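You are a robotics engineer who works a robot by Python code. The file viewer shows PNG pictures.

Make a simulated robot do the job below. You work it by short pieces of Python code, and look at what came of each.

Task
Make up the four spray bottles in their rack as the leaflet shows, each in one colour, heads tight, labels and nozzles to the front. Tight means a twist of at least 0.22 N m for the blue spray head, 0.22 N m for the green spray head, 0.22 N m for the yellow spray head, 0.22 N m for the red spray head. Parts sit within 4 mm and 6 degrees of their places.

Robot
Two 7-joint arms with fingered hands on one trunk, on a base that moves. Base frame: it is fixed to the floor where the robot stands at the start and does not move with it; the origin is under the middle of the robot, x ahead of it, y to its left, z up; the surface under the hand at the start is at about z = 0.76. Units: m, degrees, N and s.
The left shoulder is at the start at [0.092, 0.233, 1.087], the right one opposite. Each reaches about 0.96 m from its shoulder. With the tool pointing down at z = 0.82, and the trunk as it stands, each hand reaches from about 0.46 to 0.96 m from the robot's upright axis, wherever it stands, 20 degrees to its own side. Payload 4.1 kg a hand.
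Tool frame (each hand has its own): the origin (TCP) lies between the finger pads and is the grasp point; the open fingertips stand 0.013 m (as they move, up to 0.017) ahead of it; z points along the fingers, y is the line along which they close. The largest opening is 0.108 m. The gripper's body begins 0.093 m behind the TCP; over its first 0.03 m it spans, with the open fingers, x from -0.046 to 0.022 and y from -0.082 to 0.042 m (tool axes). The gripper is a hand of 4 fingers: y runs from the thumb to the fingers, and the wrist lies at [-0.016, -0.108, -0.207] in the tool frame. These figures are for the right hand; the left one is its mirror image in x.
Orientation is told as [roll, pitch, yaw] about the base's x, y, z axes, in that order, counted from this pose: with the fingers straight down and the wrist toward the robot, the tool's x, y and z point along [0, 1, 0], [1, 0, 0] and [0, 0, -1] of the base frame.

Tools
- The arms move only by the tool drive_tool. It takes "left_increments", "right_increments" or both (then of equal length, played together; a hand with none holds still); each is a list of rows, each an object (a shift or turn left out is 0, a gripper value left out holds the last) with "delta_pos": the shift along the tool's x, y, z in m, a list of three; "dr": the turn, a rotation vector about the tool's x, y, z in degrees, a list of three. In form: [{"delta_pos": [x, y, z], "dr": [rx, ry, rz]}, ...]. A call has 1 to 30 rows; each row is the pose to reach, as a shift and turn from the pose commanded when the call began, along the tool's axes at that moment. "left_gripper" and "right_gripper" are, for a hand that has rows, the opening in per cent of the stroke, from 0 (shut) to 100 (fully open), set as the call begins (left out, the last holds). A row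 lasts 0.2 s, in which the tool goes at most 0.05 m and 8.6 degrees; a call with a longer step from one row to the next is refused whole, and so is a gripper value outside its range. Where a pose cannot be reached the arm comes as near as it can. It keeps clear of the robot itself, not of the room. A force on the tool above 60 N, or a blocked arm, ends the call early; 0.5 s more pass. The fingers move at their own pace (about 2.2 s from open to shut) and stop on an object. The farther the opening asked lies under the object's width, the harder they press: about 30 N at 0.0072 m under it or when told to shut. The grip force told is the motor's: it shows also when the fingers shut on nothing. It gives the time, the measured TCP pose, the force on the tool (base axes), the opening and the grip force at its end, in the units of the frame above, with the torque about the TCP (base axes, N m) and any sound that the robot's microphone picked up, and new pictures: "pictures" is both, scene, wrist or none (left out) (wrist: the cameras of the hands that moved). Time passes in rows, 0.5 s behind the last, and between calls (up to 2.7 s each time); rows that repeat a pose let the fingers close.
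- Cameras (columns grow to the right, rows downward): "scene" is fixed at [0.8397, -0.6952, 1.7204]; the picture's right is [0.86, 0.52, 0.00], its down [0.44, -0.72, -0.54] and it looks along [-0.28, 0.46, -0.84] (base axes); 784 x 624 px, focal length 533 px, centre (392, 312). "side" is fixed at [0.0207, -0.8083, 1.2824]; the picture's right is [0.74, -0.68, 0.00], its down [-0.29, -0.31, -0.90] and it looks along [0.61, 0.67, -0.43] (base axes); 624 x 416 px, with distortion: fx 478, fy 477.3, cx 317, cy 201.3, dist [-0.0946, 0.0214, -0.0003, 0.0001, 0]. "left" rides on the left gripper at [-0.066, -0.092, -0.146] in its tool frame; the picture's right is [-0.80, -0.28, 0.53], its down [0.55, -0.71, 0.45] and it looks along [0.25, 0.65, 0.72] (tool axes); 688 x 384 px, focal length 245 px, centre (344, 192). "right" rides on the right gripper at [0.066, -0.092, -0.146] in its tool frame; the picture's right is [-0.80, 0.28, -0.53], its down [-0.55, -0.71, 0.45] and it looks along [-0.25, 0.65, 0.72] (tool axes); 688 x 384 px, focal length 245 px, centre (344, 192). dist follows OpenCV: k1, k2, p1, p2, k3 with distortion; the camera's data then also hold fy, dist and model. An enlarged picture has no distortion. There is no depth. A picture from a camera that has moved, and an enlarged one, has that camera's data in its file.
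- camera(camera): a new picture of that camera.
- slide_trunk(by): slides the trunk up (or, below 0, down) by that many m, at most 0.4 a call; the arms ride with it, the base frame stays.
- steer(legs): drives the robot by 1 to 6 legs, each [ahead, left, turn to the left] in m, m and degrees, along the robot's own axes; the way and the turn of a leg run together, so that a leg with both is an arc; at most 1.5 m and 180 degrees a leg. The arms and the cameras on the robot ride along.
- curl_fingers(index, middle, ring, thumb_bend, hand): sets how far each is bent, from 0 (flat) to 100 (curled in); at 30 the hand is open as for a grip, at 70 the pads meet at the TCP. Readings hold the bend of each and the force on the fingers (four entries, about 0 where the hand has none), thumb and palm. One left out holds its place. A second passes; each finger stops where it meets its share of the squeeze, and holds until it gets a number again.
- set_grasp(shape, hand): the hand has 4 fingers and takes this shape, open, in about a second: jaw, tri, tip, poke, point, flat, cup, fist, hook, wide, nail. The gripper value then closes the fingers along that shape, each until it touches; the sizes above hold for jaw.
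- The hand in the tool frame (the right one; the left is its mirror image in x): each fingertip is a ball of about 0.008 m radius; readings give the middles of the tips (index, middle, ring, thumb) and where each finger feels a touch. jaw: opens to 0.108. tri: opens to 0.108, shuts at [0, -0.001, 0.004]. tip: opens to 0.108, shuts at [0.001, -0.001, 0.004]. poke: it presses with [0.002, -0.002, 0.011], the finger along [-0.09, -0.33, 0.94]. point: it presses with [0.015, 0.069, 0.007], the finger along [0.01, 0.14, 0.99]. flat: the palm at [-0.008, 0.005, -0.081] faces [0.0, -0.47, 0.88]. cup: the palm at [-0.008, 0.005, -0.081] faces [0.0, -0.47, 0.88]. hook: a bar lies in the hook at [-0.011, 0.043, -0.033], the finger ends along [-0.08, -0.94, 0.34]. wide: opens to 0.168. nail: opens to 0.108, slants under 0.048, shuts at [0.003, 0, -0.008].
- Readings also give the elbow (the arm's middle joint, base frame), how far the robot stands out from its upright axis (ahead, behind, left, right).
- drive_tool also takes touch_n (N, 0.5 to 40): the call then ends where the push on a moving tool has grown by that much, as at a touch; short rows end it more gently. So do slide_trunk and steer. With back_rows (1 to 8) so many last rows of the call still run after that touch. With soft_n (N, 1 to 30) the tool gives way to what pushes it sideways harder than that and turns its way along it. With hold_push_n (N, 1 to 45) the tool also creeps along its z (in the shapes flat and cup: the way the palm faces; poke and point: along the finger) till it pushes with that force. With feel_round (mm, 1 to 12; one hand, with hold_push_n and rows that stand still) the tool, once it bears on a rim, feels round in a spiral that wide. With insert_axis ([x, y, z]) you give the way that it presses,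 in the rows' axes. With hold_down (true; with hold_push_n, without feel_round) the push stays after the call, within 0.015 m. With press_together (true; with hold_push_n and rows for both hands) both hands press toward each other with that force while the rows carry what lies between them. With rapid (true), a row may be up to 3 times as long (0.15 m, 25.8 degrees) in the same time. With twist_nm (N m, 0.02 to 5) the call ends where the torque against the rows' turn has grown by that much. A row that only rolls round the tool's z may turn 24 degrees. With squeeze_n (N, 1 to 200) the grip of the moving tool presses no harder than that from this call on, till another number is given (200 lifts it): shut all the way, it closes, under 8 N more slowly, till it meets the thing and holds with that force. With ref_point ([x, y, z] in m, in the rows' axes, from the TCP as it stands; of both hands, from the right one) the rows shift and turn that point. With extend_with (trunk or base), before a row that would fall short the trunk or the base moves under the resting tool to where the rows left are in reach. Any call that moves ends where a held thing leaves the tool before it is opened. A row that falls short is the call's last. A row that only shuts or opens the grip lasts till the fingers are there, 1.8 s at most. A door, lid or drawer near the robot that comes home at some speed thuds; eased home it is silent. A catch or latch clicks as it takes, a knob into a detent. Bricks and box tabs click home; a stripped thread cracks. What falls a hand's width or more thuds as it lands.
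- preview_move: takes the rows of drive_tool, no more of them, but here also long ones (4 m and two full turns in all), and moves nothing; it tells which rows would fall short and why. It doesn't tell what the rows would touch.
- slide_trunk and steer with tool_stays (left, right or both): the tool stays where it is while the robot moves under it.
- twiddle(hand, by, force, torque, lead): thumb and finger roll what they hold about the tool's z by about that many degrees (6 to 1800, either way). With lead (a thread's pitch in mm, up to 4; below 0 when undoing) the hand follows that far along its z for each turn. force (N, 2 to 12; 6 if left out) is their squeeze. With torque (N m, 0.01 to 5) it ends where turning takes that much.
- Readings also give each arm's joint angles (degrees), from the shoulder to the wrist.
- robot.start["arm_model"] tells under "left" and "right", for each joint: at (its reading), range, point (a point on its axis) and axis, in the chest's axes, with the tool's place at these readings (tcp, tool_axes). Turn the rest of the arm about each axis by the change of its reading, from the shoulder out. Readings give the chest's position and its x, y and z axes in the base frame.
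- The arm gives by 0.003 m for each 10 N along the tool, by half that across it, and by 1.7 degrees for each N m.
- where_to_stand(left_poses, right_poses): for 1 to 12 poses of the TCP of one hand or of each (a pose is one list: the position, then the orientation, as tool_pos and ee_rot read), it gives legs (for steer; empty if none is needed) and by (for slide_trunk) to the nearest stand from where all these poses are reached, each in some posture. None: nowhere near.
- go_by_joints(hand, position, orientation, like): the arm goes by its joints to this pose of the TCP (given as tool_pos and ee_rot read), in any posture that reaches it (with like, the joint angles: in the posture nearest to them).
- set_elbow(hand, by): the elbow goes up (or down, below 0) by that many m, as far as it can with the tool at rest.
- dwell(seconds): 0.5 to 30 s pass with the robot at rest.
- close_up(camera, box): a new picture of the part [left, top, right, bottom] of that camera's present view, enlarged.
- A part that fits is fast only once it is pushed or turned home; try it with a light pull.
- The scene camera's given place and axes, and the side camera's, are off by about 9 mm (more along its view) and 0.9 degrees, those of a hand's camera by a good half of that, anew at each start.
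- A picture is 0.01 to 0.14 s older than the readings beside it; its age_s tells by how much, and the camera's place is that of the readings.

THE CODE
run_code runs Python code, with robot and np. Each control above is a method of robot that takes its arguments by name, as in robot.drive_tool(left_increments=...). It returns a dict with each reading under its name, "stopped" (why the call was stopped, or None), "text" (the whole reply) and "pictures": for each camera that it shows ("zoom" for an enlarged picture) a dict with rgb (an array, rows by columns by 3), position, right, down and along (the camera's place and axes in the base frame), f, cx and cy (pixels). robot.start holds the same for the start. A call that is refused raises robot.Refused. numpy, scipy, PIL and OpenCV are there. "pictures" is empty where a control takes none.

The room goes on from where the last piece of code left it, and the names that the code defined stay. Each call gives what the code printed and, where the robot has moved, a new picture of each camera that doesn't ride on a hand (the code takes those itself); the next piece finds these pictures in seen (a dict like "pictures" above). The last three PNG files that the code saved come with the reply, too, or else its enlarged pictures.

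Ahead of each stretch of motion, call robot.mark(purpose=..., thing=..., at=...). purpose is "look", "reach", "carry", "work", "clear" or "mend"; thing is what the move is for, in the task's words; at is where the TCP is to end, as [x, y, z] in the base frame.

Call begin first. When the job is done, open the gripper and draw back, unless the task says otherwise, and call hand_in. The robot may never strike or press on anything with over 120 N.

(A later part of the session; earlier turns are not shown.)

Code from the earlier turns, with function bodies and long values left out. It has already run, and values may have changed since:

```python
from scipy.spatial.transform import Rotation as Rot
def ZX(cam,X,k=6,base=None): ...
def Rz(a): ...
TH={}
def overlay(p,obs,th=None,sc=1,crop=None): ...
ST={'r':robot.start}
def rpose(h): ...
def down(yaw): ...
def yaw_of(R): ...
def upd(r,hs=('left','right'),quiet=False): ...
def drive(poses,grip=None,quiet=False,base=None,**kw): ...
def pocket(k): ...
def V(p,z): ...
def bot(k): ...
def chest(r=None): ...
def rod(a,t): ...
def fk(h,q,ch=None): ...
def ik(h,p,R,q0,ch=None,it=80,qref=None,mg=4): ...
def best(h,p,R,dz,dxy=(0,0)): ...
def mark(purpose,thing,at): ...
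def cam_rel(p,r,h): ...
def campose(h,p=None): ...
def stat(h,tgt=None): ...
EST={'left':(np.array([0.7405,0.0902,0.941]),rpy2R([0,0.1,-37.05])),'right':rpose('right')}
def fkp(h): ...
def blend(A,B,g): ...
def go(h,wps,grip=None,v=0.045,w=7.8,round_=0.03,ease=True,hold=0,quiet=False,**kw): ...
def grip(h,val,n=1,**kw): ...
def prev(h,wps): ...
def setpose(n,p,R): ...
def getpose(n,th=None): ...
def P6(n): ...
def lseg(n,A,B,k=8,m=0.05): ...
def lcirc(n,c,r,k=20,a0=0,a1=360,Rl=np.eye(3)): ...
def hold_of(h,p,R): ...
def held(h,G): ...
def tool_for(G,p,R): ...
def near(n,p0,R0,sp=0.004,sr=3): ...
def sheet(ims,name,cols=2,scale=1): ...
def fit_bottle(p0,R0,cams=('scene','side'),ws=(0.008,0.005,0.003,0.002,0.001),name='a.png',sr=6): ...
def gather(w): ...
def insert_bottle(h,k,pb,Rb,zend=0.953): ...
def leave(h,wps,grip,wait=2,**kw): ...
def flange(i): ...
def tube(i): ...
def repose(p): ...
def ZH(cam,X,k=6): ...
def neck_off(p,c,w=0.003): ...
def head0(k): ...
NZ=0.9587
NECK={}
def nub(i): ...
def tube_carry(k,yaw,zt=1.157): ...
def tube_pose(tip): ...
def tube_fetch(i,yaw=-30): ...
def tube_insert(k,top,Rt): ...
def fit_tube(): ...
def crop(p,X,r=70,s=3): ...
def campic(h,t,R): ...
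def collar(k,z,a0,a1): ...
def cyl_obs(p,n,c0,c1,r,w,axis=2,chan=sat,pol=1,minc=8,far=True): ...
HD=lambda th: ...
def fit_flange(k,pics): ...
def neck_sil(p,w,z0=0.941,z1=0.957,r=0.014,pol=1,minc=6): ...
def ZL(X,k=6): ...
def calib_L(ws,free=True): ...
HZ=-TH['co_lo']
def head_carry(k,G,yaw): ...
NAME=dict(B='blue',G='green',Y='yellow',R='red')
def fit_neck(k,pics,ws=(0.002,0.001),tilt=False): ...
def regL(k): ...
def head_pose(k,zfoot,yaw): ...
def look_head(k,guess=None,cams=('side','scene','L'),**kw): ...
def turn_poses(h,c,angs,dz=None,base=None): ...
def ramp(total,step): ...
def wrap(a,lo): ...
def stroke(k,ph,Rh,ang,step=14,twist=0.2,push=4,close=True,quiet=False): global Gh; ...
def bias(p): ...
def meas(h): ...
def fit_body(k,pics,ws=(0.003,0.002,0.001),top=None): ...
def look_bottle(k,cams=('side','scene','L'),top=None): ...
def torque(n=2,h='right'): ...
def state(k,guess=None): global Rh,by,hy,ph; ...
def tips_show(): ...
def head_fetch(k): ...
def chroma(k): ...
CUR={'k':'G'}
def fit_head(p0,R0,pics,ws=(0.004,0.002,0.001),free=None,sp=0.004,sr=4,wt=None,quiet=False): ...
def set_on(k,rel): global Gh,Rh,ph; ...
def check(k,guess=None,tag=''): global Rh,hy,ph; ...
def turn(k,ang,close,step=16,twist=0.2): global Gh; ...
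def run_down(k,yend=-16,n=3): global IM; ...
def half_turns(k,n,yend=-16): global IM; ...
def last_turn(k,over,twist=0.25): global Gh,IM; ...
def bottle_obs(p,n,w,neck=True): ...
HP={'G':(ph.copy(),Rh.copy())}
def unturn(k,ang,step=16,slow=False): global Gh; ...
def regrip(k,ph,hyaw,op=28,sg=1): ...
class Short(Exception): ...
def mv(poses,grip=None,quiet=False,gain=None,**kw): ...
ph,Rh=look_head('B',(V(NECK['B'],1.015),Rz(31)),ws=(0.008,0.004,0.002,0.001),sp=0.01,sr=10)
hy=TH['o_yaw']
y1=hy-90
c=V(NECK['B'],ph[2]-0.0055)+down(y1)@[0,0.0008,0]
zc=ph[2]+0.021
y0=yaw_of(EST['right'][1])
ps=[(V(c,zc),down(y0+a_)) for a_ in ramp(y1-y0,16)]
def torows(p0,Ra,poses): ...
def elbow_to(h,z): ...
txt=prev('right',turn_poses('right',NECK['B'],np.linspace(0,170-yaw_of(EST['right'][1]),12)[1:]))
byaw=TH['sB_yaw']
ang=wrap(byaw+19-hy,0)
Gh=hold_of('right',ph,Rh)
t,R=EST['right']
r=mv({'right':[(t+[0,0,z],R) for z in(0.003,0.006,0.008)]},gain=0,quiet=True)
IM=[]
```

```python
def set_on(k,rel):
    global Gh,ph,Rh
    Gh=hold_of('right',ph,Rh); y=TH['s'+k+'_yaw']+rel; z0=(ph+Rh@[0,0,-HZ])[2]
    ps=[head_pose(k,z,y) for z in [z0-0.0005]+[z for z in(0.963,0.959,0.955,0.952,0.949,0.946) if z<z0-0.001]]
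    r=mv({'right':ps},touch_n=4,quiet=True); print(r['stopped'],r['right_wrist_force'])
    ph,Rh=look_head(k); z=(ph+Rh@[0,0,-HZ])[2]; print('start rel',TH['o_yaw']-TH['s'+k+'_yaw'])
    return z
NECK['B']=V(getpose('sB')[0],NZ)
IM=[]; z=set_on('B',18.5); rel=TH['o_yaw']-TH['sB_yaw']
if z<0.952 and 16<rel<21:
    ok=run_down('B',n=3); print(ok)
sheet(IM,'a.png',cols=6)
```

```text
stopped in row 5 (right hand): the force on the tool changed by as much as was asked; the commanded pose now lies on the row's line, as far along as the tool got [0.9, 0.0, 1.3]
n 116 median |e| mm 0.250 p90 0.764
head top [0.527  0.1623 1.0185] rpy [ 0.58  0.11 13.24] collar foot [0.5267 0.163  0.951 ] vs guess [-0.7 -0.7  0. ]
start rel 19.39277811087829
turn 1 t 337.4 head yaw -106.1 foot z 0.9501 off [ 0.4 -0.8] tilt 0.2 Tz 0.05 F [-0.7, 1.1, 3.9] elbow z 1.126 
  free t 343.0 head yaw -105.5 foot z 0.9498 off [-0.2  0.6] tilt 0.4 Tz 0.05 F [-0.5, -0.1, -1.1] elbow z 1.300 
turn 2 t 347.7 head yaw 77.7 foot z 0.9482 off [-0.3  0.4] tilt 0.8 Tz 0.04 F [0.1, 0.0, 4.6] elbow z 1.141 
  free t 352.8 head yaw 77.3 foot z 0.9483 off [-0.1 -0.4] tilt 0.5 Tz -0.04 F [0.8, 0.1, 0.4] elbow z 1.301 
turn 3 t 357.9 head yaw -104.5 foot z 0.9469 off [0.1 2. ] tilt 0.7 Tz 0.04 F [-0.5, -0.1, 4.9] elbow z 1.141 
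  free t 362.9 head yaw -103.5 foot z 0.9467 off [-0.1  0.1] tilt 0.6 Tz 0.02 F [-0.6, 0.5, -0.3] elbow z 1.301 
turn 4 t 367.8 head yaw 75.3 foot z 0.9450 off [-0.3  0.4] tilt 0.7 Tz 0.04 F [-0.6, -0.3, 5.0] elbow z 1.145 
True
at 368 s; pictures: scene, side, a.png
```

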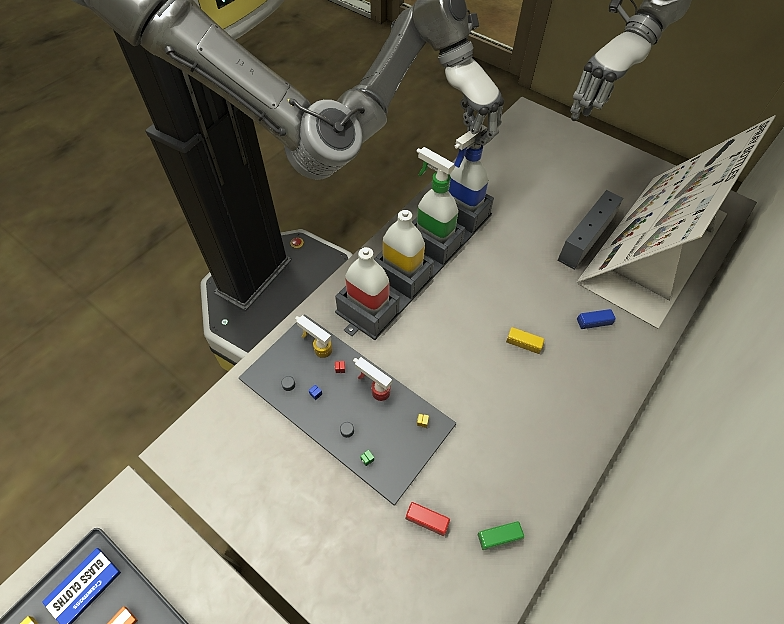

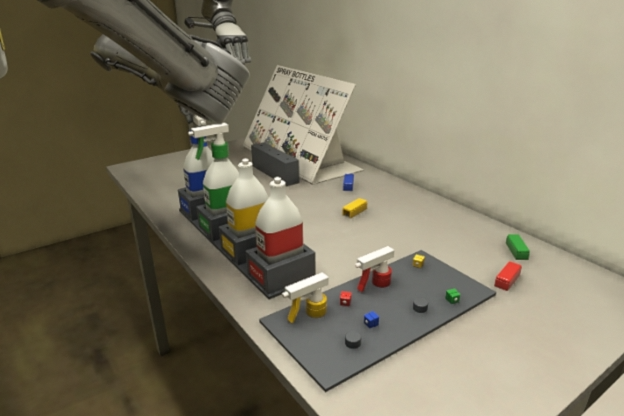

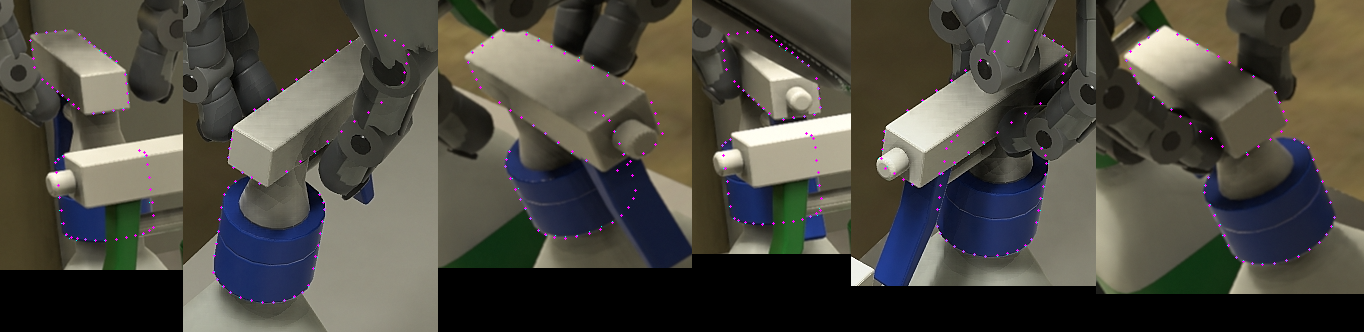

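```python
last_turn('B',9,twist=0.33); sheet(IM,'a.png',cols=6)
```

```text
free t 372.9 head yaw 75.1 foot z 0.9449 off [ 0.5 -0.1] tilt 0.1 Tz -0.01 F [0.9, 0.0, 0.4] elbow z 1.298 
None
  tips [[0.009, 0.0112, 0.0035], [-0.0088, 0.013, 0.0046], [0.0002, -0.0169, 0.0031]] ff [5.7, 14.8, 0.0, 0.0, 19.3, 0.0] T [-0.02, -0.02, 0.31] F [1.7, 0.9, 5.4]
bottle [0.527  0.1625 0.9588] [ 0.14 -0.21 -9.07]
head yaw -8.8 bottle yaw -9.1 rel 0.2 foot z 0.9442 hand yaw 72.3 [0.527  0.1621 1.0117]
at 380 s; pictures: scene, side, a.png
```

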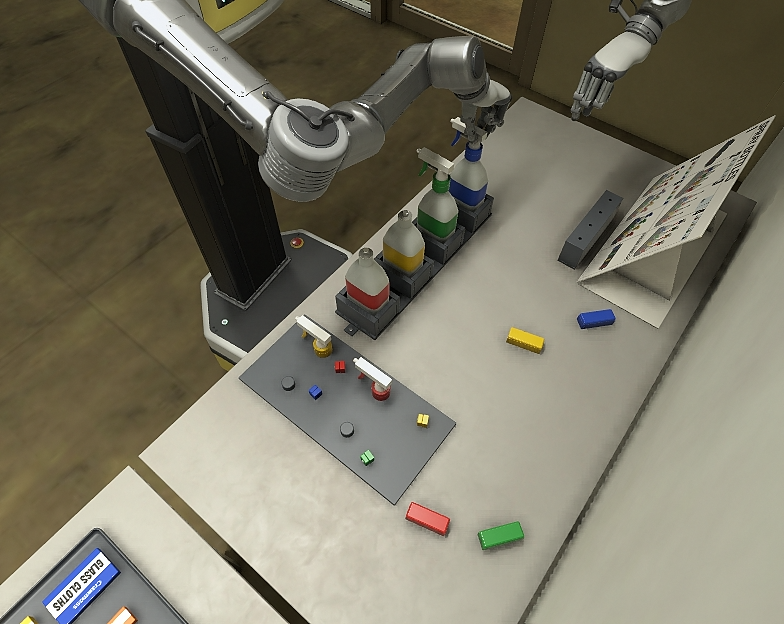

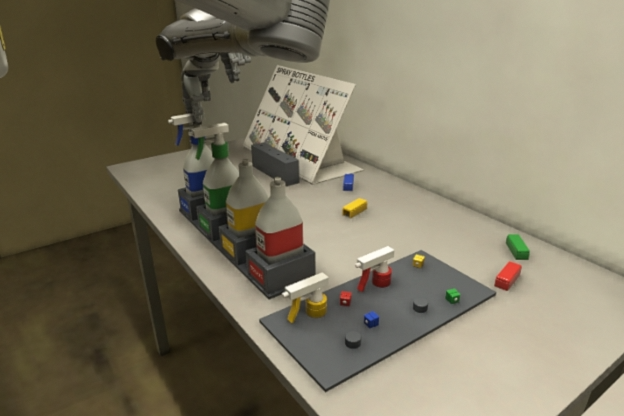

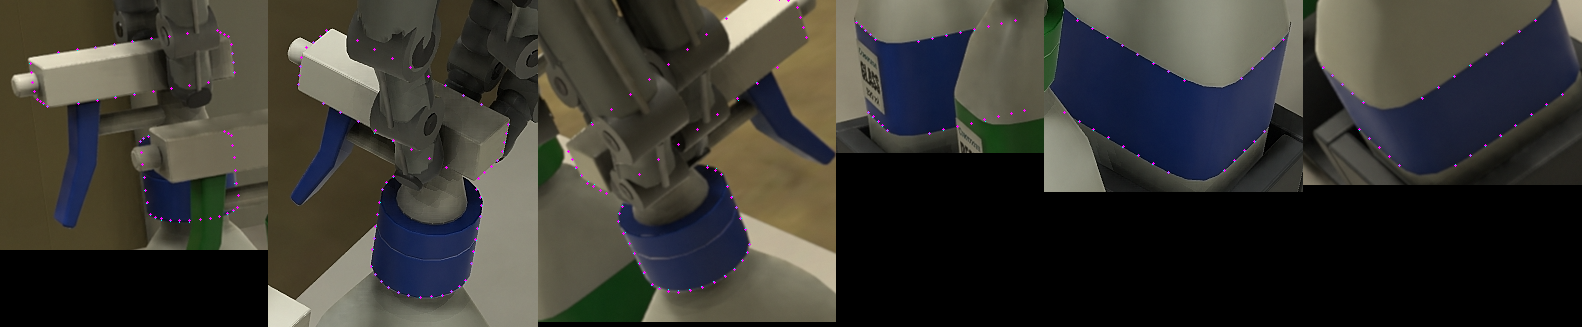

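```python
HP['B']=(ph.copy(),Rh.copy())
def head_fetch(k):
    CUR['k']=k
    p,R=EST['right']; Rg=down(TH['h'+k+'_yaw']+90); g=head0(k)+[0,0,-0.0055]+Rg@[0,0.0008,0]
    d=V(g-p,0); L=np.linalg.norm(d); d/=L; dr=V(NECK['R']-p,0)@d
    wps=[(V(p,1.05),R),(V(p+d*(max(dr,0)+0.05),1.045),blend((p,R),(g,Rg),0.7)[1]),(g+[0,0,0.05],Rg),(g,Rg)]
    txt=prev('right',wps); print(txt)
    if 'every row' not in txt: return None
    mark('reach',NAME[k]+' spray head',g)
    leave('right',wps,32,wait=1,round_=0.02)
    p1,R1=fit_head(head0(k),Rz(TH['h'+k+'_yaw']),[ZH('right',head0(k)+[-.02,0,-.03],3)],free=['o_x','o_y','o_yaw'])
    off=EST['right'][1].T@(p1-EST['right'][0]); print('head in tool frame',off*1000)
    if np.linalg.norm(off[:2])>0.004: return None
    r=grip('right',0,n=3,squeeze_n=20,quiet=True); tips_show()
    if r['right_finger forces'][4]<8: return None
    Rt=EST['right'][1]
    return hold_of('right',V(p1,head0(k)[2])+Rt@[0,-0.0012,0],R1@Rot.from_euler('xyz',[-1.3,-0.5,-0.5],degrees=True).as_matrix())
IM=[]; Gh=head_fetch('Y')
if Gh is not None and head_carry('Y',Gh,TH['sY_yaw']+19):
    regL('Y'); IM=[]
    ph,Rh=look_head('Y'); print(NECK['Y'])
    pn=[ZX('side',NECK['Y']-[0,0,.05],5),ZX('scene',NECK['Y']-[0,0,.05])]; fit_neck('Y',pn)
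sheet(IM,'a.png',cols=3,scale=1.3)
```

```text
every row is in reach
right pos [ 0.4535 -0.3171  0.8312] rot [0.0, 0.2, 82.1] F [0.5, -0.2, 0.5] T [0.01, -0.02, 0.03] w 0.0348 gf 0.1 ff [0.1, 0.1, 0.0, 0.0, 0.1, 0.0]
t 385.9 stopped: None ["right joints allow a turn about the tool's z of: [0.0, -210.0]"]
  est [ 0.4547 -0.319   0.8312] [-0.01  0.08 82.45] meas-tgt [-2.8  1.4  0. ] fk-est [-2.4  1.6  1.8] q [43.3, 70.5, -86.9, 106.7, 103.4, -23.6, -61.1]
n 29 median |e| mm 0.167 p90 0.652
head top [ 0.4567 -0.3212  0.8367] rpy [ 0.   0.  -6.3] collar foot [ 0.4567 -0.3212  0.7692] vs guess [ 0.8 -0.8  0. ]
head in tool frame [-2.2531 -1.9185 -5.4778]
  tips [[0.0084, 0.0137, 0.0041], [-0.01, 0.0129, 0.0038], [-0.0002, -0.0147, 0.0034]] ff [9.0, 9.4, 0.0, 0.0, 18.3, 0.1] T [0.01, 0.02, -0.01] F [-0.3, 0.3, 0.2]
every row is in reach
right pos [ 0.4926 -0.0696  1.0283] rot [0.8, -1.2, 100.6] F [0.6, 0.0, 0.1] T [0.0, 0.0, 0.0] w 0.0126 gf 20.1 ff [9.1, 9.0, 0.1, 0.1, 18.2, 0.0]
t 390.7 stopped: None ["right joints allow a turn about the tool's z of: [120.0, -180.0]"]
  est [ 0.493  -0.0714  1.0289] [  0.61  -1.22 100.82] meas-tgt [-1.  -0.1 -0.4] fk-est [-2.8  2.7  2.3] q [69.5, 55.9, -83.9, 121.8, 94.0, -40.5, -29.3]
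elbow [0.388, -0.4717, 1.3453]
L moved [-0.18 -0.17  0.15] [ 0.05 -0.01 -0.08]
n 121 median |e| mm 0.155 p90 0.386
head top [ 0.4951 -0.0715  1.0347] rpy [-0.2   0.37  8.66] collar foot [ 0.4948 -0.0718  0.9672] vs guess [-0.8  2.7  0.4]
[ 0.4964 -0.0741  0.9587]
neck [ 0.4964 -0.0741  0.9587] [0.  0.1 0. ] [ 0.    0.   -7.23]
at 391 s; pictures: scene, side, a.png
```

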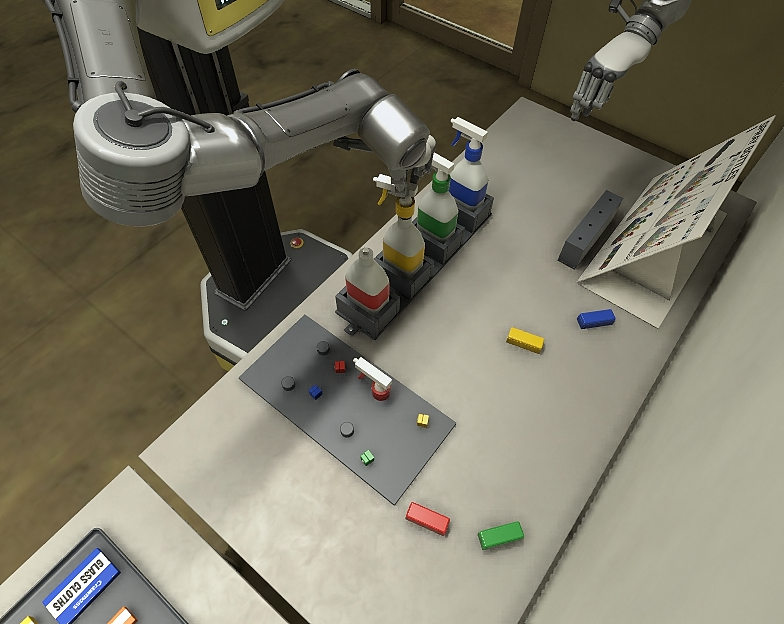

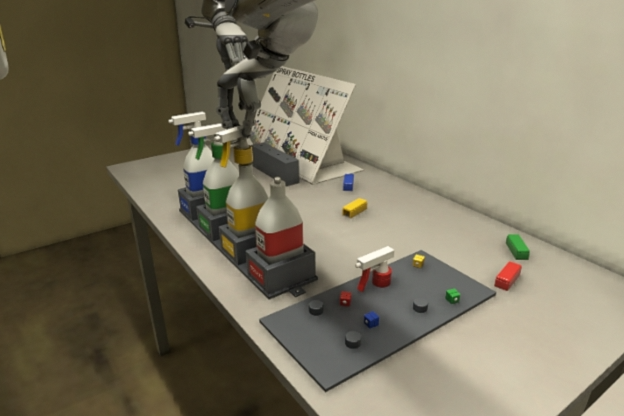

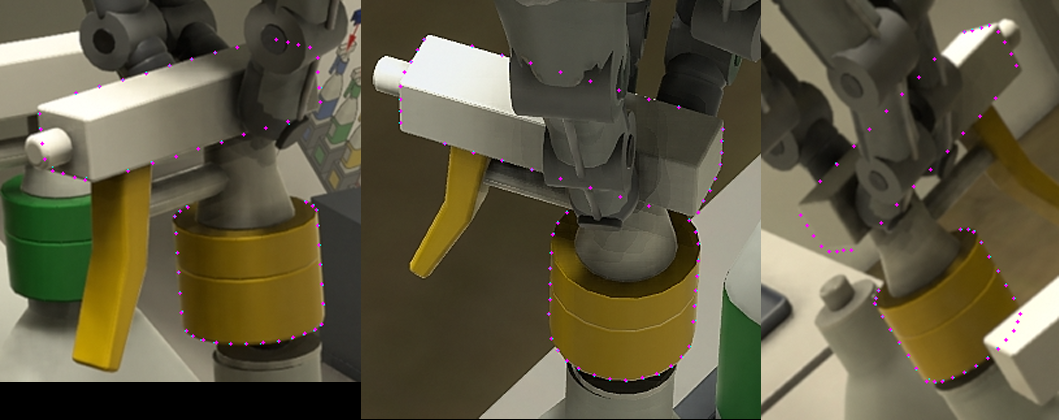

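```python
IM=[]; z=set_on('Y',19); rel=TH['o_yaw']-TH['sY_yaw']
y0=yaw_of(EST['right'][1])
for ye in(-16,-5,10):
    print(ye,prev('right',turn_poses('right',NECK['Y'],np.concatenate([np.linspace(0,ye-y0,8)[1:],np.linspace(ye-y0,ye+182-y0,10)[1:]]))))
sheet(IM,'a.png',cols=3,scale=1.0)
```

```text
stopped in row 5 (right hand): the force on the tool changed by as much as was asked; the commanded pose now lies on the row's line, as far along as the tool got [0.1, 0.6, 1.6]
n 119 median |e| mm 0.141 p90 0.423
head top [ 0.4978 -0.0725  1.0265] rpy [-0.09  0.76 11.23] collar foot [ 0.497  -0.0728  0.9591] vs guess [ 0.  -0.3  0.2]
start rel 18.462619928902615
-16 every row is in reach
-5 every row is in reach
10 every row is in reach
at 392 s; pictures: scene, side, a.png
```

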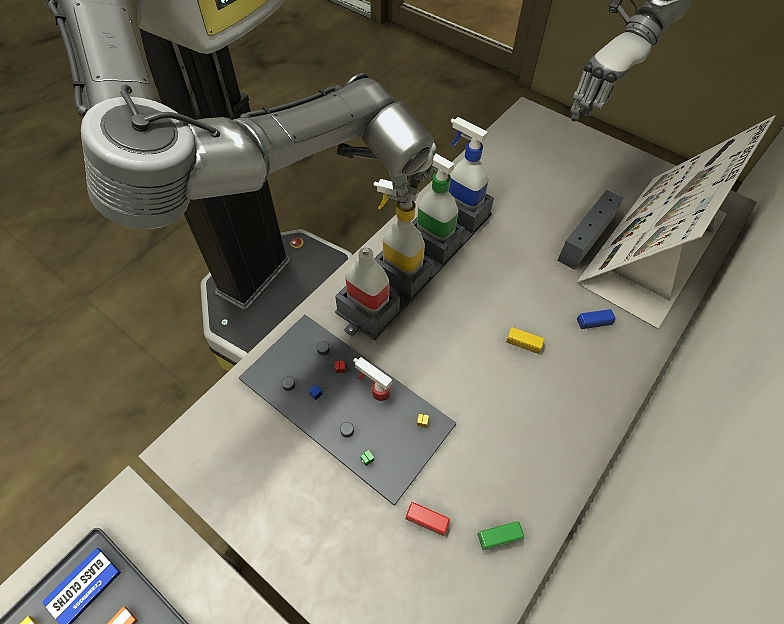

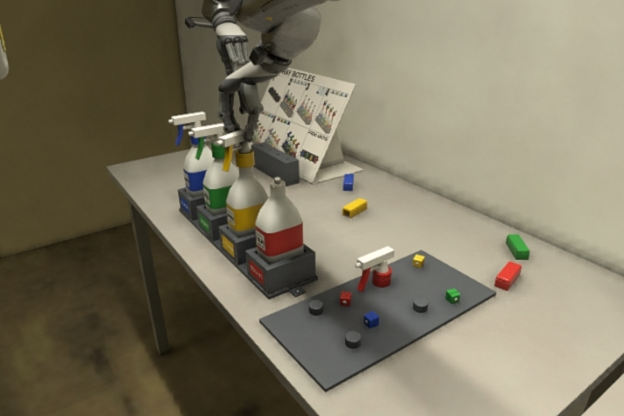

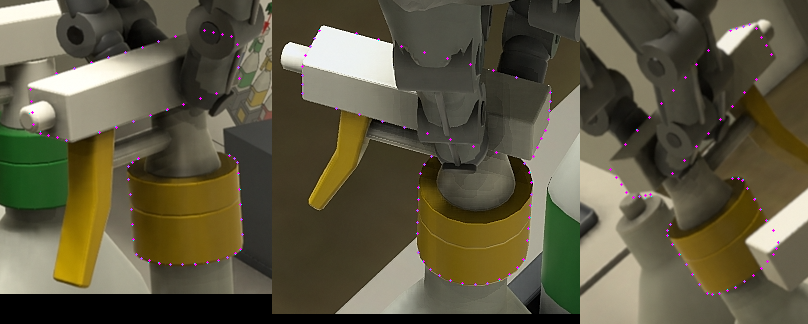

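```python
def set_on2(k,rel):
    global Gh,ph,Rh
    Gh=hold_of('right',ph,Rh); y=TH['s'+k+'_yaw']+rel; z0=(ph+Rh@[0,0,-HZ])[2]
    ps=[head_pose(k,z,y) for z in [z0+0.001,z0+0.0005,0.957,0.954,0.951,0.948,0.946]]
    r=mv({'right':ps},touch_n=4,quiet=True); print(r['stopped'],r['right_wrist_force'])
    ph,Rh=look_head(k); z=(ph+Rh@[0,0,-HZ])[2]; print('start rel',TH['o_yaw']-TH['s'+k+'_yaw'])
    return z
IM=[]; z=set_on2('Y',19); rel=TH['o_yaw']-TH['sY_yaw']
sheet(IM,'a.png',cols=3,scale=1.0)
```

```text
stopped in row 4 (right hand): the force on the tool changed by as much as was asked; the commanded pose now lies on the row's line, as far along as the tool got [-0.5, 0.5, 0.5]
n 121 median |e| mm 0.184 p90 0.538
head top [ 0.4972 -0.0749  1.0262] rpy [-0.15 -0.74 12.05] collar foot [ 0.4981 -0.0749  0.9587] vs guess [0.1 0.1 0.1]
start rel 19.285273723327457
at 394 s; pictures: scene, side, a.png
```

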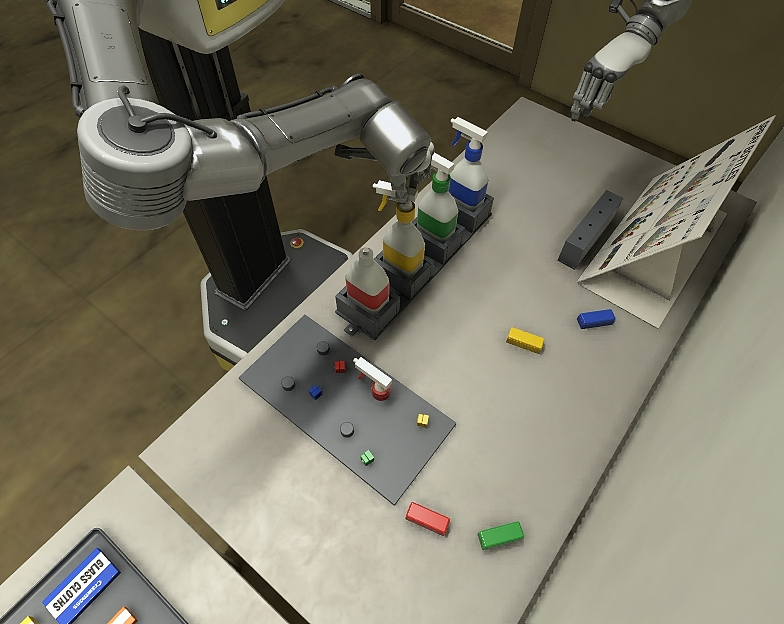

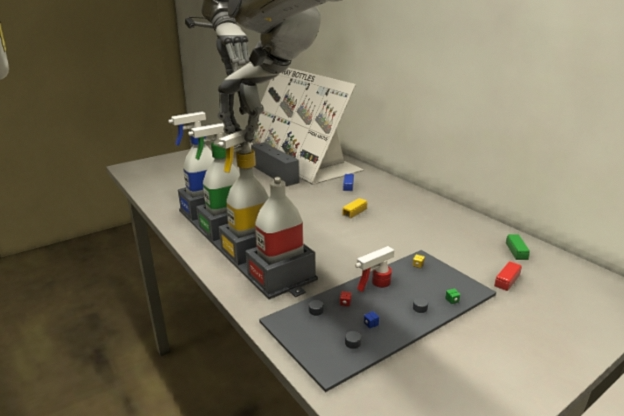

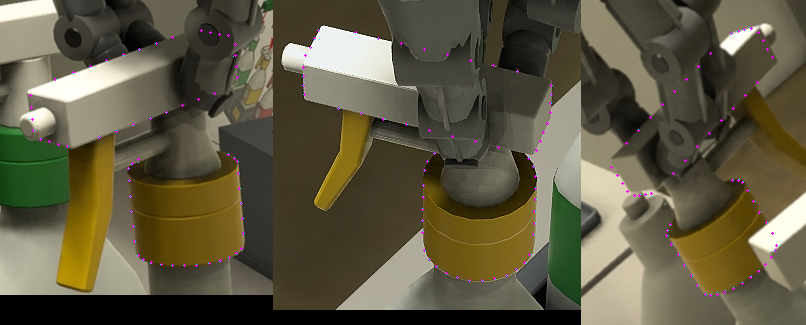

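```python
pn=[ZX('side',NECK['Y']-[0,0,.05],5),ZX('scene',NECK['Y']-[0,0,.05]),ZL(NECK['Y']-[0,0,.05],5)]; pk,Rk,O=fit_neck('Y',pn,tilt=True)
foot=ph+Rh@[0,0,-HZ]; d=V(pk-foot,0); print('shift',d*1000)
t,R=EST['right']; Gh=hold_of('right',ph,Rh)
ps=[(t+0.5*d+[0,0,0.001],R),(t+d+[0,0,0.0008],R),(t+d+[0,0,0.0005],R)]+[(t+d+[0,0,z-foot[2]],R) for z in(0.957,0.954,0.951,0.948,0.946)]
r=mv({'right':ps},touch_n=4,quiet=True); print(r['stopped'],r['right_wrist_force'])
IM=[]; ph,Rh=look_head('Y'); print('start rel',TH['o_yaw']-TH['sY_yaw'])
sheet(IM+[overlay(p,O,crop=20) for p in pn],'a.png',cols=6,scale=1.0)
```

```text
neck [ 0.4972 -0.0747  0.9592] [ 0.8 -0.7  0.5] [-0.17  0.07 -7.27]
shift [-0.8321  0.1305  0.    ]
stopped in row 8 (right hand): the force on the tool changed by as much as was asked; the commanded pose now lies on the row's line, as far along as the tool got [0.7, 0.0, 1.5]
n 119 median |e| mm 0.151 p90 0.398
head top [ 0.495  -0.0756  1.0183] rpy [-0.25 -0.41 12.31] collar foot [ 0.4955 -0.0758  0.9508] vs guess [ 0.2 -0.2  0.4]
start rel 19.578294803408582
at 396 s; pictures: scene, side, a.png
```

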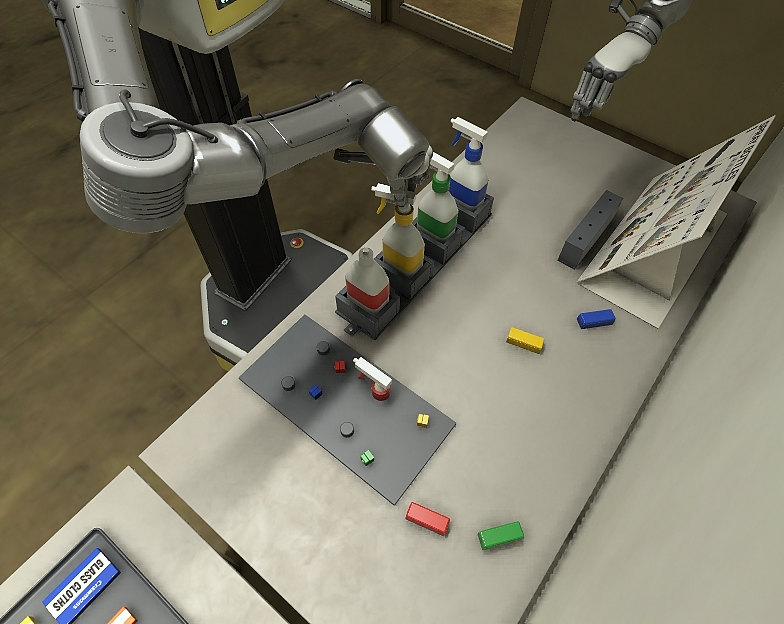

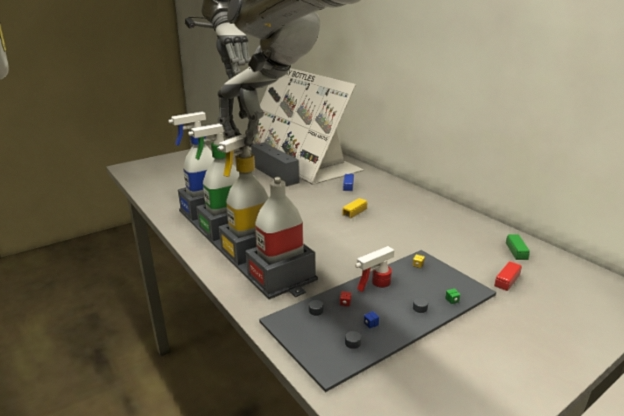

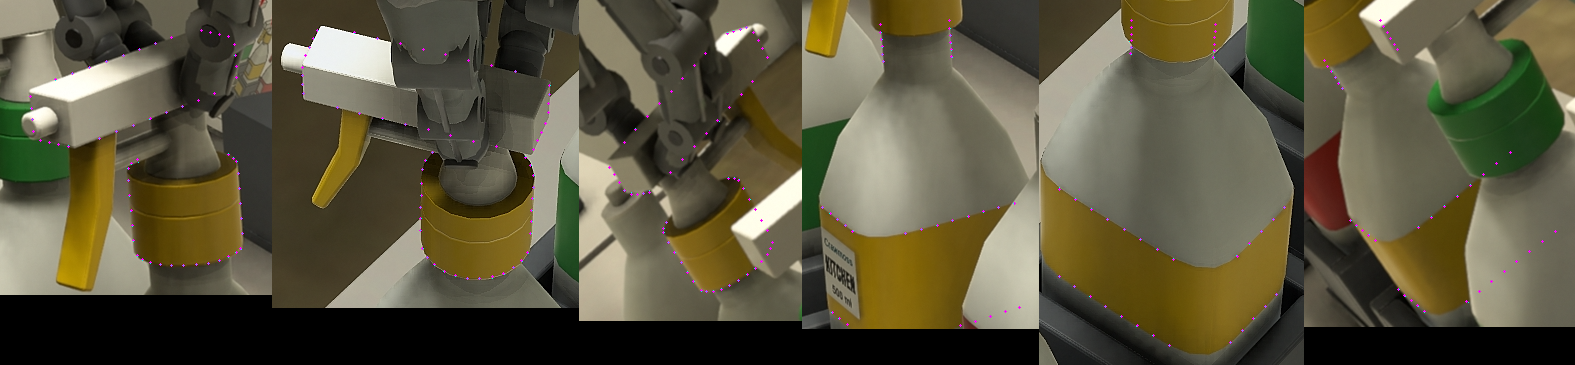

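```python
def turn(k,ang,close,step=16,twist=0.2):
    global Gh
    Gh=hold_of('right',ph,Rh); angs=ramp(ang,step)
    if close:
        ps=turn_poses('right',NECK[k],angs)
        return mv({'right':[EST['right']]*2+ps},{'right':0},squeeze_n=20,hold_push_n=4,twist_nm=twist,quiet=True)
    ax=ph+Rh@[0,0,-0.02]; d=V(NECK[k]-ax,0)
    ps=[(p+d*min(1,(i+1)/3),R) for i,(p,R) in enumerate(turn_poses('right',ax,angs))]
    return mv({'right':ps},hold_push_n=4,twist_nm=twist,quiet=True)
_regrip=regrip
def regrip(k,ph,hyaw,op=28,sg=1):
    q=ST['r']['right_joint angles']; print('    q',q,ST['r']['right_elbow'])
    if sg==1 and ST['r']['right_elbow'][2]>1.2: elbow_to('right',1.14)
    return _regrip(k,ph,hyaw,op,sg)
TH.update(sY_rx=0,sY_ry=0,sY_z=NZ,sY_x=NECK['Y'][0],sY_y=NECK['Y'][1])
ok=run_down('Y',yend=-8,n=3); print(ok)
if ok: last_turn('Y',9,twist=0.33)
sheet(IM,'a.png',cols=6)
```

```text
turn 1 t 398.8 head yaw -97.6 foot z 0.9497 off [-0.3  1.4] tilt 0.9 Tz 0.05 F [1.3, -1.0, 3.0] elbow z 1.111 
    q [36.4, 31.0, -67.8, 129.6, 6.7, -108.2, 88.0] [0.3182, -0.3835, 1.1111]
  free t 404.5 head yaw -97.4 foot z 0.9497 off [ 0.1 -1.1] tilt 0.2 Tz -0.01 F [0.4, 0.1, 0.4] elbow z 1.298 
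turn 2 t 409.6 head yaw 86.3 foot z 0.9485 off [-1.7  1. ] tilt 0.9 Tz 0.02 F [0.8, -0.6, 4.3] elbow z 1.089 
    q [31.7, 28.4, -62.7, 128.8, 4.4, -108.0, 81.5] [0.2942, -0.3784, 1.0893]
  free t 414.6 head yaw 86.0 foot z 0.9481 off [ 0.1 -0.9] tilt 0.4 Tz 0.00 F [-0.2, -0.1, -0.2] elbow z 1.282 
turn 3 t 419.5 head yaw -96.7 foot z 0.9466 off [1.  0.8] tilt 0.9 Tz 0.01 F [-0.3, -1.0, 5.2] elbow z 1.072 
    q [28.3, 25.5, -59.3, 127.4, 1.0, -107.9, 76.6] [0.2738, -0.3626, 1.0724]
  free t 424.6 head yaw -95.9 foot z 0.9466 off [ 1.2 -0.6] tilt 0.2 Tz 0.02 F [1.7, -0.1, -1.0] elbow z 1.260 
turn 4 t 429.4 head yaw 81.7 foot z 0.9451 off [-0.2  1.9] tilt 1.1 Tz 0.00 F [0.9, -0.8, 4.8] elbow z 1.055 
True
    q [24.9, 22.0, -56.1, 126.2, -2.7, -107.9, 71.1] [0.2574, -0.3471, 1.0553]
  free t 434.2 head yaw 82.1 foot z 0.9448 off [ 0.5 -0.6] tilt 0.3 Tz -0.04 F [-0.1, 0.3, -0.4] elbow z 1.238 
None
  tips [[0.0091, 0.0105, 0.0041], [-0.0094, 0.0144, 0.004], [-0.0008, -0.0162, 0.0029]] ff [8.0, 10.9, 0.1, 0.0, 20.4, 0.0] T [-0.04, 0.0, 0.33] F [-0.2, -1.7, 4.7]
bottle [ 0.4955 -0.074   0.9591] [-0.37 -0.65 -9.26]
head yaw -7.4 bottle yaw -9.3 rel 1.8 foot z 0.9443 hand yaw 71.6 [ 0.4954 -0.0739  1.0118]
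at 441 s; pictures: scene, side, a.png
```

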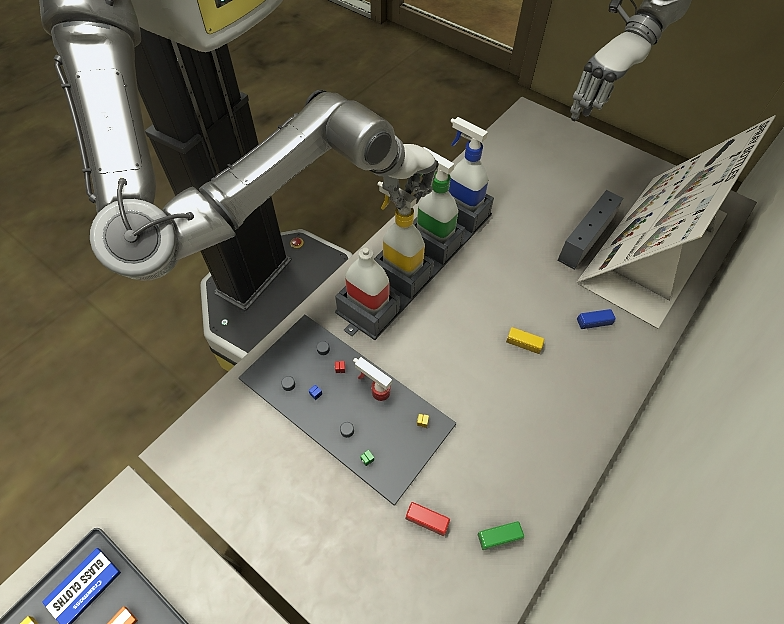

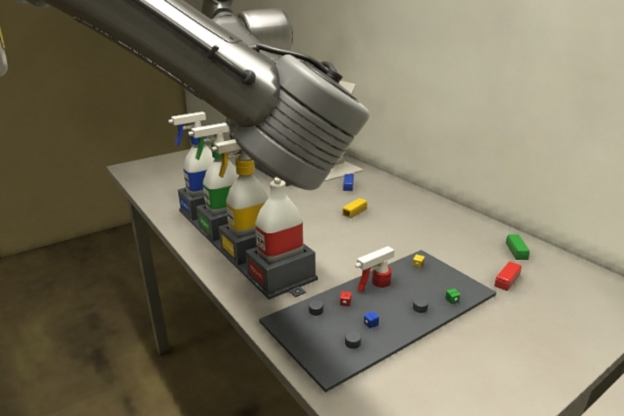

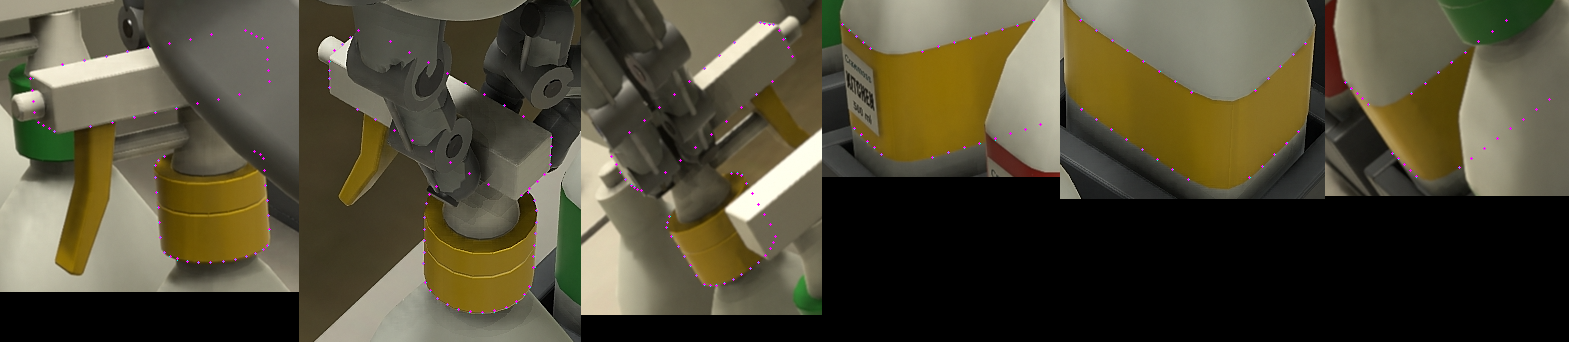

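```python
HP['Y']=(ph.copy(),Rh.copy())
IM=[]; Gh=head_fetch('R')
if Gh is not None:
    Gh=(Gh[0],Gh[1]@Rz(-1.5))
    p,R=EST['right']; t,Rt=tool_for(Gh,V(NECK['R'],0.967+HZ),Rz(TH['sR_yaw']+19))
    wps=[(p+[0,0,0.08],R),(V(p+(t-p)*0.45,t[2]+0.016),blend((p,R),(t,Rt),0.7)[1]),(t+[0,0,0.018],Rt),(t,Rt)]
    txt=prev('right',wps); print(txt)
    if 'every row' in txt:
        mark('carry','red spray head',t-[0,0,0.017]); go('right',wps,round_=0.02)
        IM=[]; ph,Rh=look_head('R'); print(NECK['R'],ST['r']['right_elbow'])
        pn=[ZX('side',NECK['R']-[0,0,.05],5),ZX('scene',NECK['R']-[0,0,.05])]; _,_,O=fit_neck('R',pn); IM+=[overlay(p,O,crop=20) for p in pn]
sheet(IM,'a.png',cols=5,scale=1.0)
```

```text
every row is in reach
right pos [ 0.6038 -0.34    0.8297] rot [0.2, 0.2, 82.0] F [0.2, -0.3, -0.8] T [0.03, 0.03, 0.0] w 0.0335 gf 0.0 ff [0.0, 0.0, 0.1, 0.0, 0.1, 0.0]
t 445.3 stopped: None ["right joints allow a turn about the tool's z of: [250.0, -120.0]"]
  est [ 0.6041 -0.3396  0.8305] [ 0.07  0.09 82.38] meas-tgt [-0.5 -1.7 -1.5] fk-est [-2.3 -1.1  1.5] q [32.7, 48.2, -43.5, 73.2, 96.0, -61.3, -73.7]
n 36 median |e| mm 0.138 p90 0.479
head top [ 0.6053 -0.3393  0.8367] rpy [ 0.    0.   -6.87] collar foot [ 0.6053 -0.3393  0.7692] vs guess [1.  0.3 0. ]
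head in tool frame [-1.0615  0.4427 -6.1965]
  tips [[0.0093, 0.0136, 0.0037], [-0.0086, 0.013, 0.0039], [-0.0001, -0.0138, 0.0027]] ff [9.1, 9.6, 0.1, 0.1, 18.7, 0.1] T [-0.01, 0.0, -0.03] F [0.2, -0.8, -0.3]
every row is in reach
right pos [ 0.4812 -0.1904  1.0289] rot [0.7, -1.6, 102.8] F [0.4, -0.7, 0.2] T [-0.01, 0.0, -0.01] w 0.0128 gf 20.0 ff [9.4, 8.3, 0.0, 0.1, 17.6, 0.0]
t 449.5 stopped: None ["right joints allow a turn about the tool's z of: [130.0, -170.0]"]
  est [ 0.4814 -0.1919  1.0285] [  0.62  -1.38 102.97] meas-tgt [-0.5  0.6  0.5] fk-est [-1.4  2.3  1.9] q [36.1, 60.2, -43.0, 122.0, 96.4, -69.1, -46.9]
n 114 median |e| mm 0.155 p90 0.441
head top [ 0.482  -0.1908  1.0361] rpy [-0.41 -1.45 12.13] collar foot [ 0.4838 -0.1909  0.9687] vs guess [-0.7  1.8  1.5]
[ 0.4829 -0.1928  0.9587] [0.2762, -0.5388, 1.2407]
neck [ 0.4829 -0.1927  0.9587] [-0.   0.1  0. ] [ 0.    0.   -7.23]
at 450 s; pictures: scene, side, a.png
```

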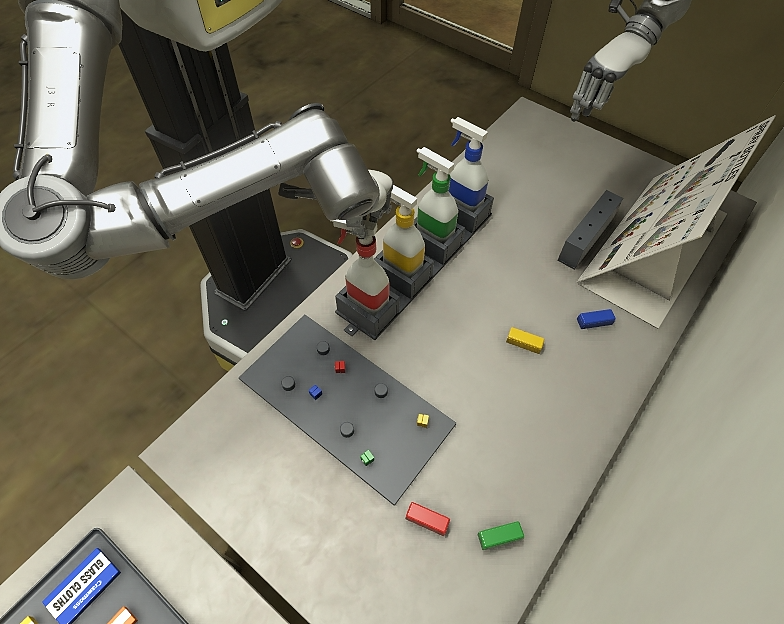

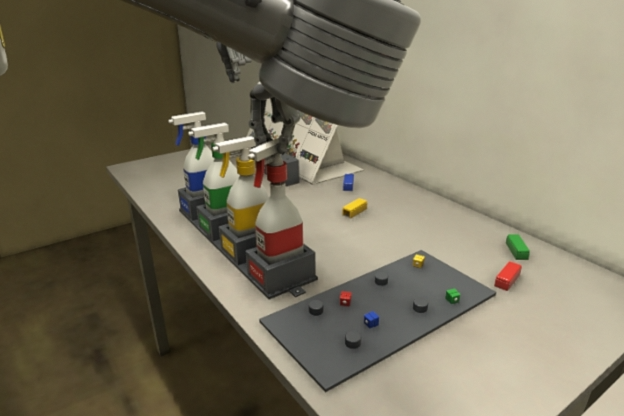

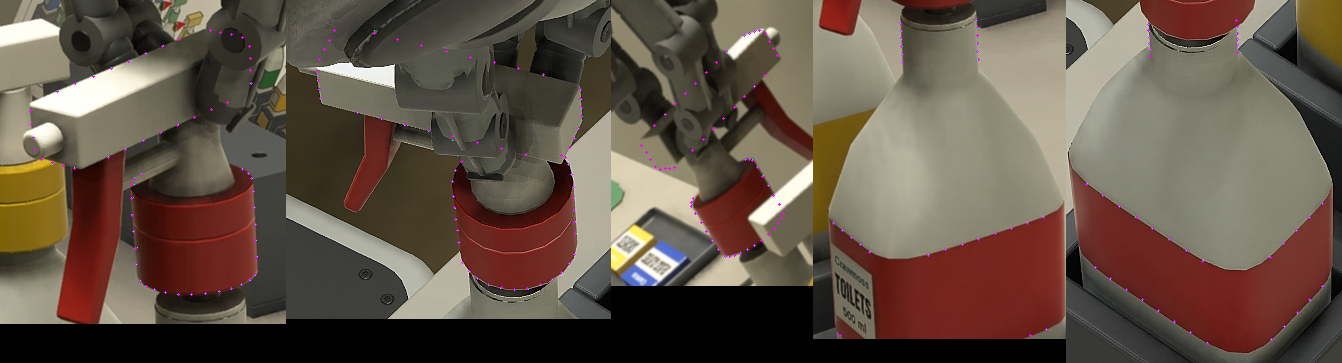

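```python
IM=[]; z=set_on('R',19); rel=TH['o_yaw']-TH['sR_yaw']
y0=yaw_of(EST['right'][1])
for ye in(-8,10):
    print(ye,prev('right',turn_poses('right',NECK['R'],np.concatenate([np.linspace(0,ye-y0,8)[1:],np.linspace(ye-y0,ye+182-y0,10)[1:]]))))
sheet(IM,'a.png',cols=3,scale=1.0)
```

```text
stopped in row 7 (right hand): the force on the tool changed by as much as was asked; the commanded pose now lies on the row's line, as far along as the tool got [-0.1, 0.8, 2.4]
n 107 median |e| mm 0.104 p90 0.295
head top [ 0.4832 -0.1929  1.0176] rpy [ 0.09  0.28 11.31] collar foot [ 0.4829 -0.1928  0.9502] vs guess [ 0.7 -0.4  0.1]
start rel 18.53496347095343
-8 every row is in reach
10 every row is in reach
at 452 s; pictures: scene, side, a.png
```

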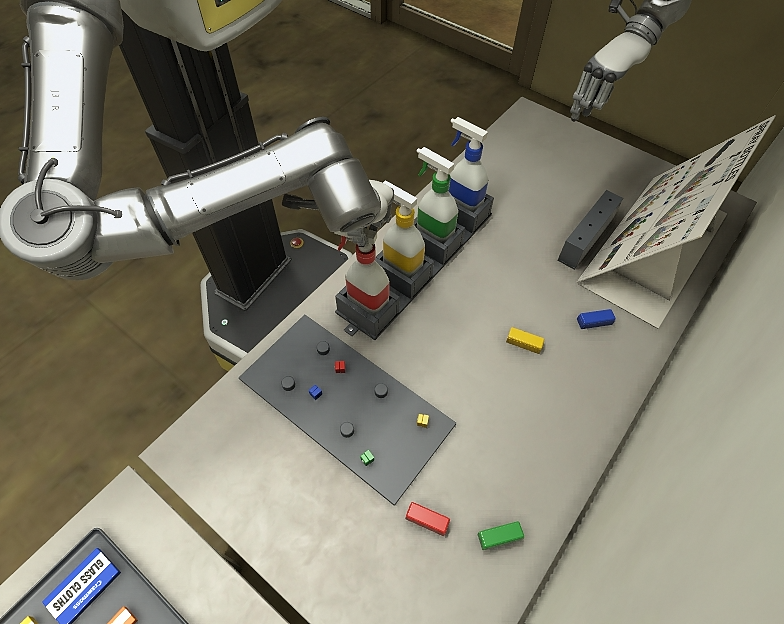

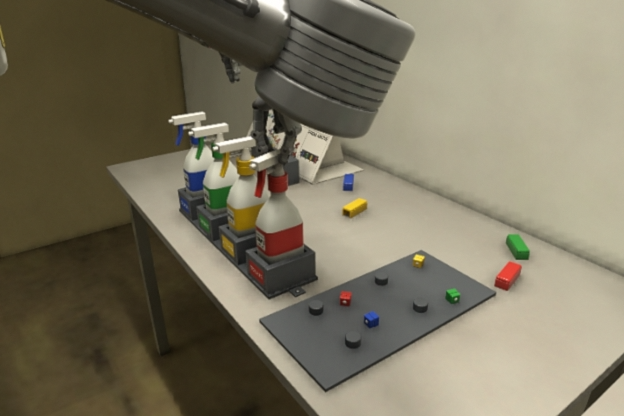

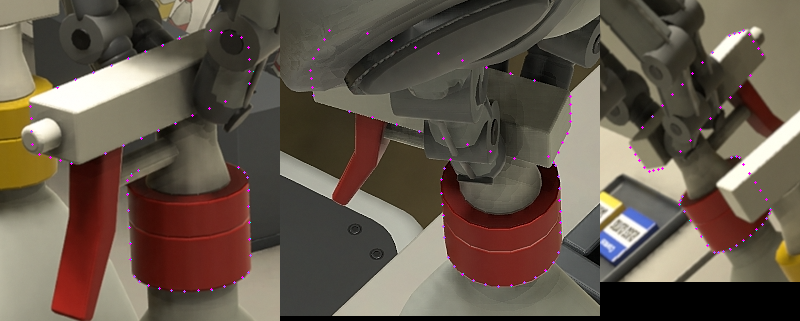

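```python
def look_head(k,guess=None,cams=None,**kw):
    cams=cams or (('side','scene','L')+(('right',) if k=='R' else ()))
    g=guess or held('right',Gh); c=g[0]+g[1]@[-.015,0,-.04]
    pics=[ZL(c,3.5 if k=='B' else 5) if cam=='L' else ZH('right',c,3) if cam=='right' else ZX(cam,c) for cam in cams]
    return fit_head(*g,pics,wt={'right':0.0012},**kw)
ok=run_down('R',yend=0,n=3); print(ok)
if ok: last_turn('R',9.5,twist=0.33)
sheet(IM,'a.png',cols=7)
```

```text
turn 1 t 454.1 head yaw -88.9 foot z 0.9497 off [-0.2  1.5] tilt 0.7 Tz 0.06 F [-0.2, -0.8, 3.4] elbow z 1.072 
    q [11.0, 37.1, -41.1, 137.3, 4.8, -91.9, 56.8] [0.1683, -0.4515, 1.0719]
  free t 459.1 head yaw -87.5 foot z 0.9496 off [-0.  -0.5] tilt 0.3 Tz 0.00 F [-0.1, -0.5, -0.4] elbow z 1.286 
turn 2 t 464.2 head yaw 93.2 foot z 0.9478 off [-1.9  1. ] tilt 0.6 Tz 0.05 F [0.3, -1.1, 4.0] elbow z 1.117 
    q [18.7, 46.0, -50.3, 137.5, 9.4, -91.3, 68.1] [0.2088, -0.4896, 1.1175]
  free t 469.7 head yaw 93.1 foot z 0.9479 off [-0.9 -0.3] tilt 0.1 Tz 0.01 F [-0.4, 0.7, 0.2] elbow z 1.288 
turn 3 t 474.6 head yaw -87.6 foot z 0.9463 off [0.3 1.4] tilt 0.5 Tz 0.00 F [-0.5, -0.6, 3.3] elbow z 1.118 
    q [18.6, 45.6, -50.6, 137.2, 8.6, -91.6, 68.1] [0.2056, -0.4883, 1.1179]
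  free t 479.6 head yaw -86.8 foot z 0.9463 off [-0.7 -1.3] tilt 0.2 Tz -0.01 F [-0.2, -0.2, 0.2] elbow z 1.289 
turn 4 t 484.7 head yaw 90.9 foot z 0.9448 off [-0.2  1.4] tilt 0.6 Tz 0.00 F [-0.8, -0.5, 3.9] elbow z 1.114 
True
    q [17.6, 45.3, -50.0, 136.9, 8.0, -90.6, 67.0] [0.2019, -0.4865, 1.1137]
  free t 489.5 head yaw 90.4 foot z 0.9447 off [-0.6 -1.1] tilt 0.1 Tz -0.02 F [-0.4, 0.5, -0.9] elbow z 1.283 
None
  tips [[0.01, 0.0118, 0.0039], [-0.0084, 0.0156, 0.0042], [-0.0001, -0.0151, 0.0023]] ff [6.9, 12.0, 0.0, 0.0, 20.2, 0.0] T [-0.01, 0.0, 0.32] F [0.6, -1.7, 3.7]
bottle [ 0.482  -0.1922  0.9587] [-0.7  -0.08 -8.92]
head yaw -9.2 bottle yaw -8.9 rel -0.3 foot z 0.9436 hand yaw 72.4 [ 0.482  -0.1924  1.0111]
at 496 s; pictures: scene, side, a.png
```

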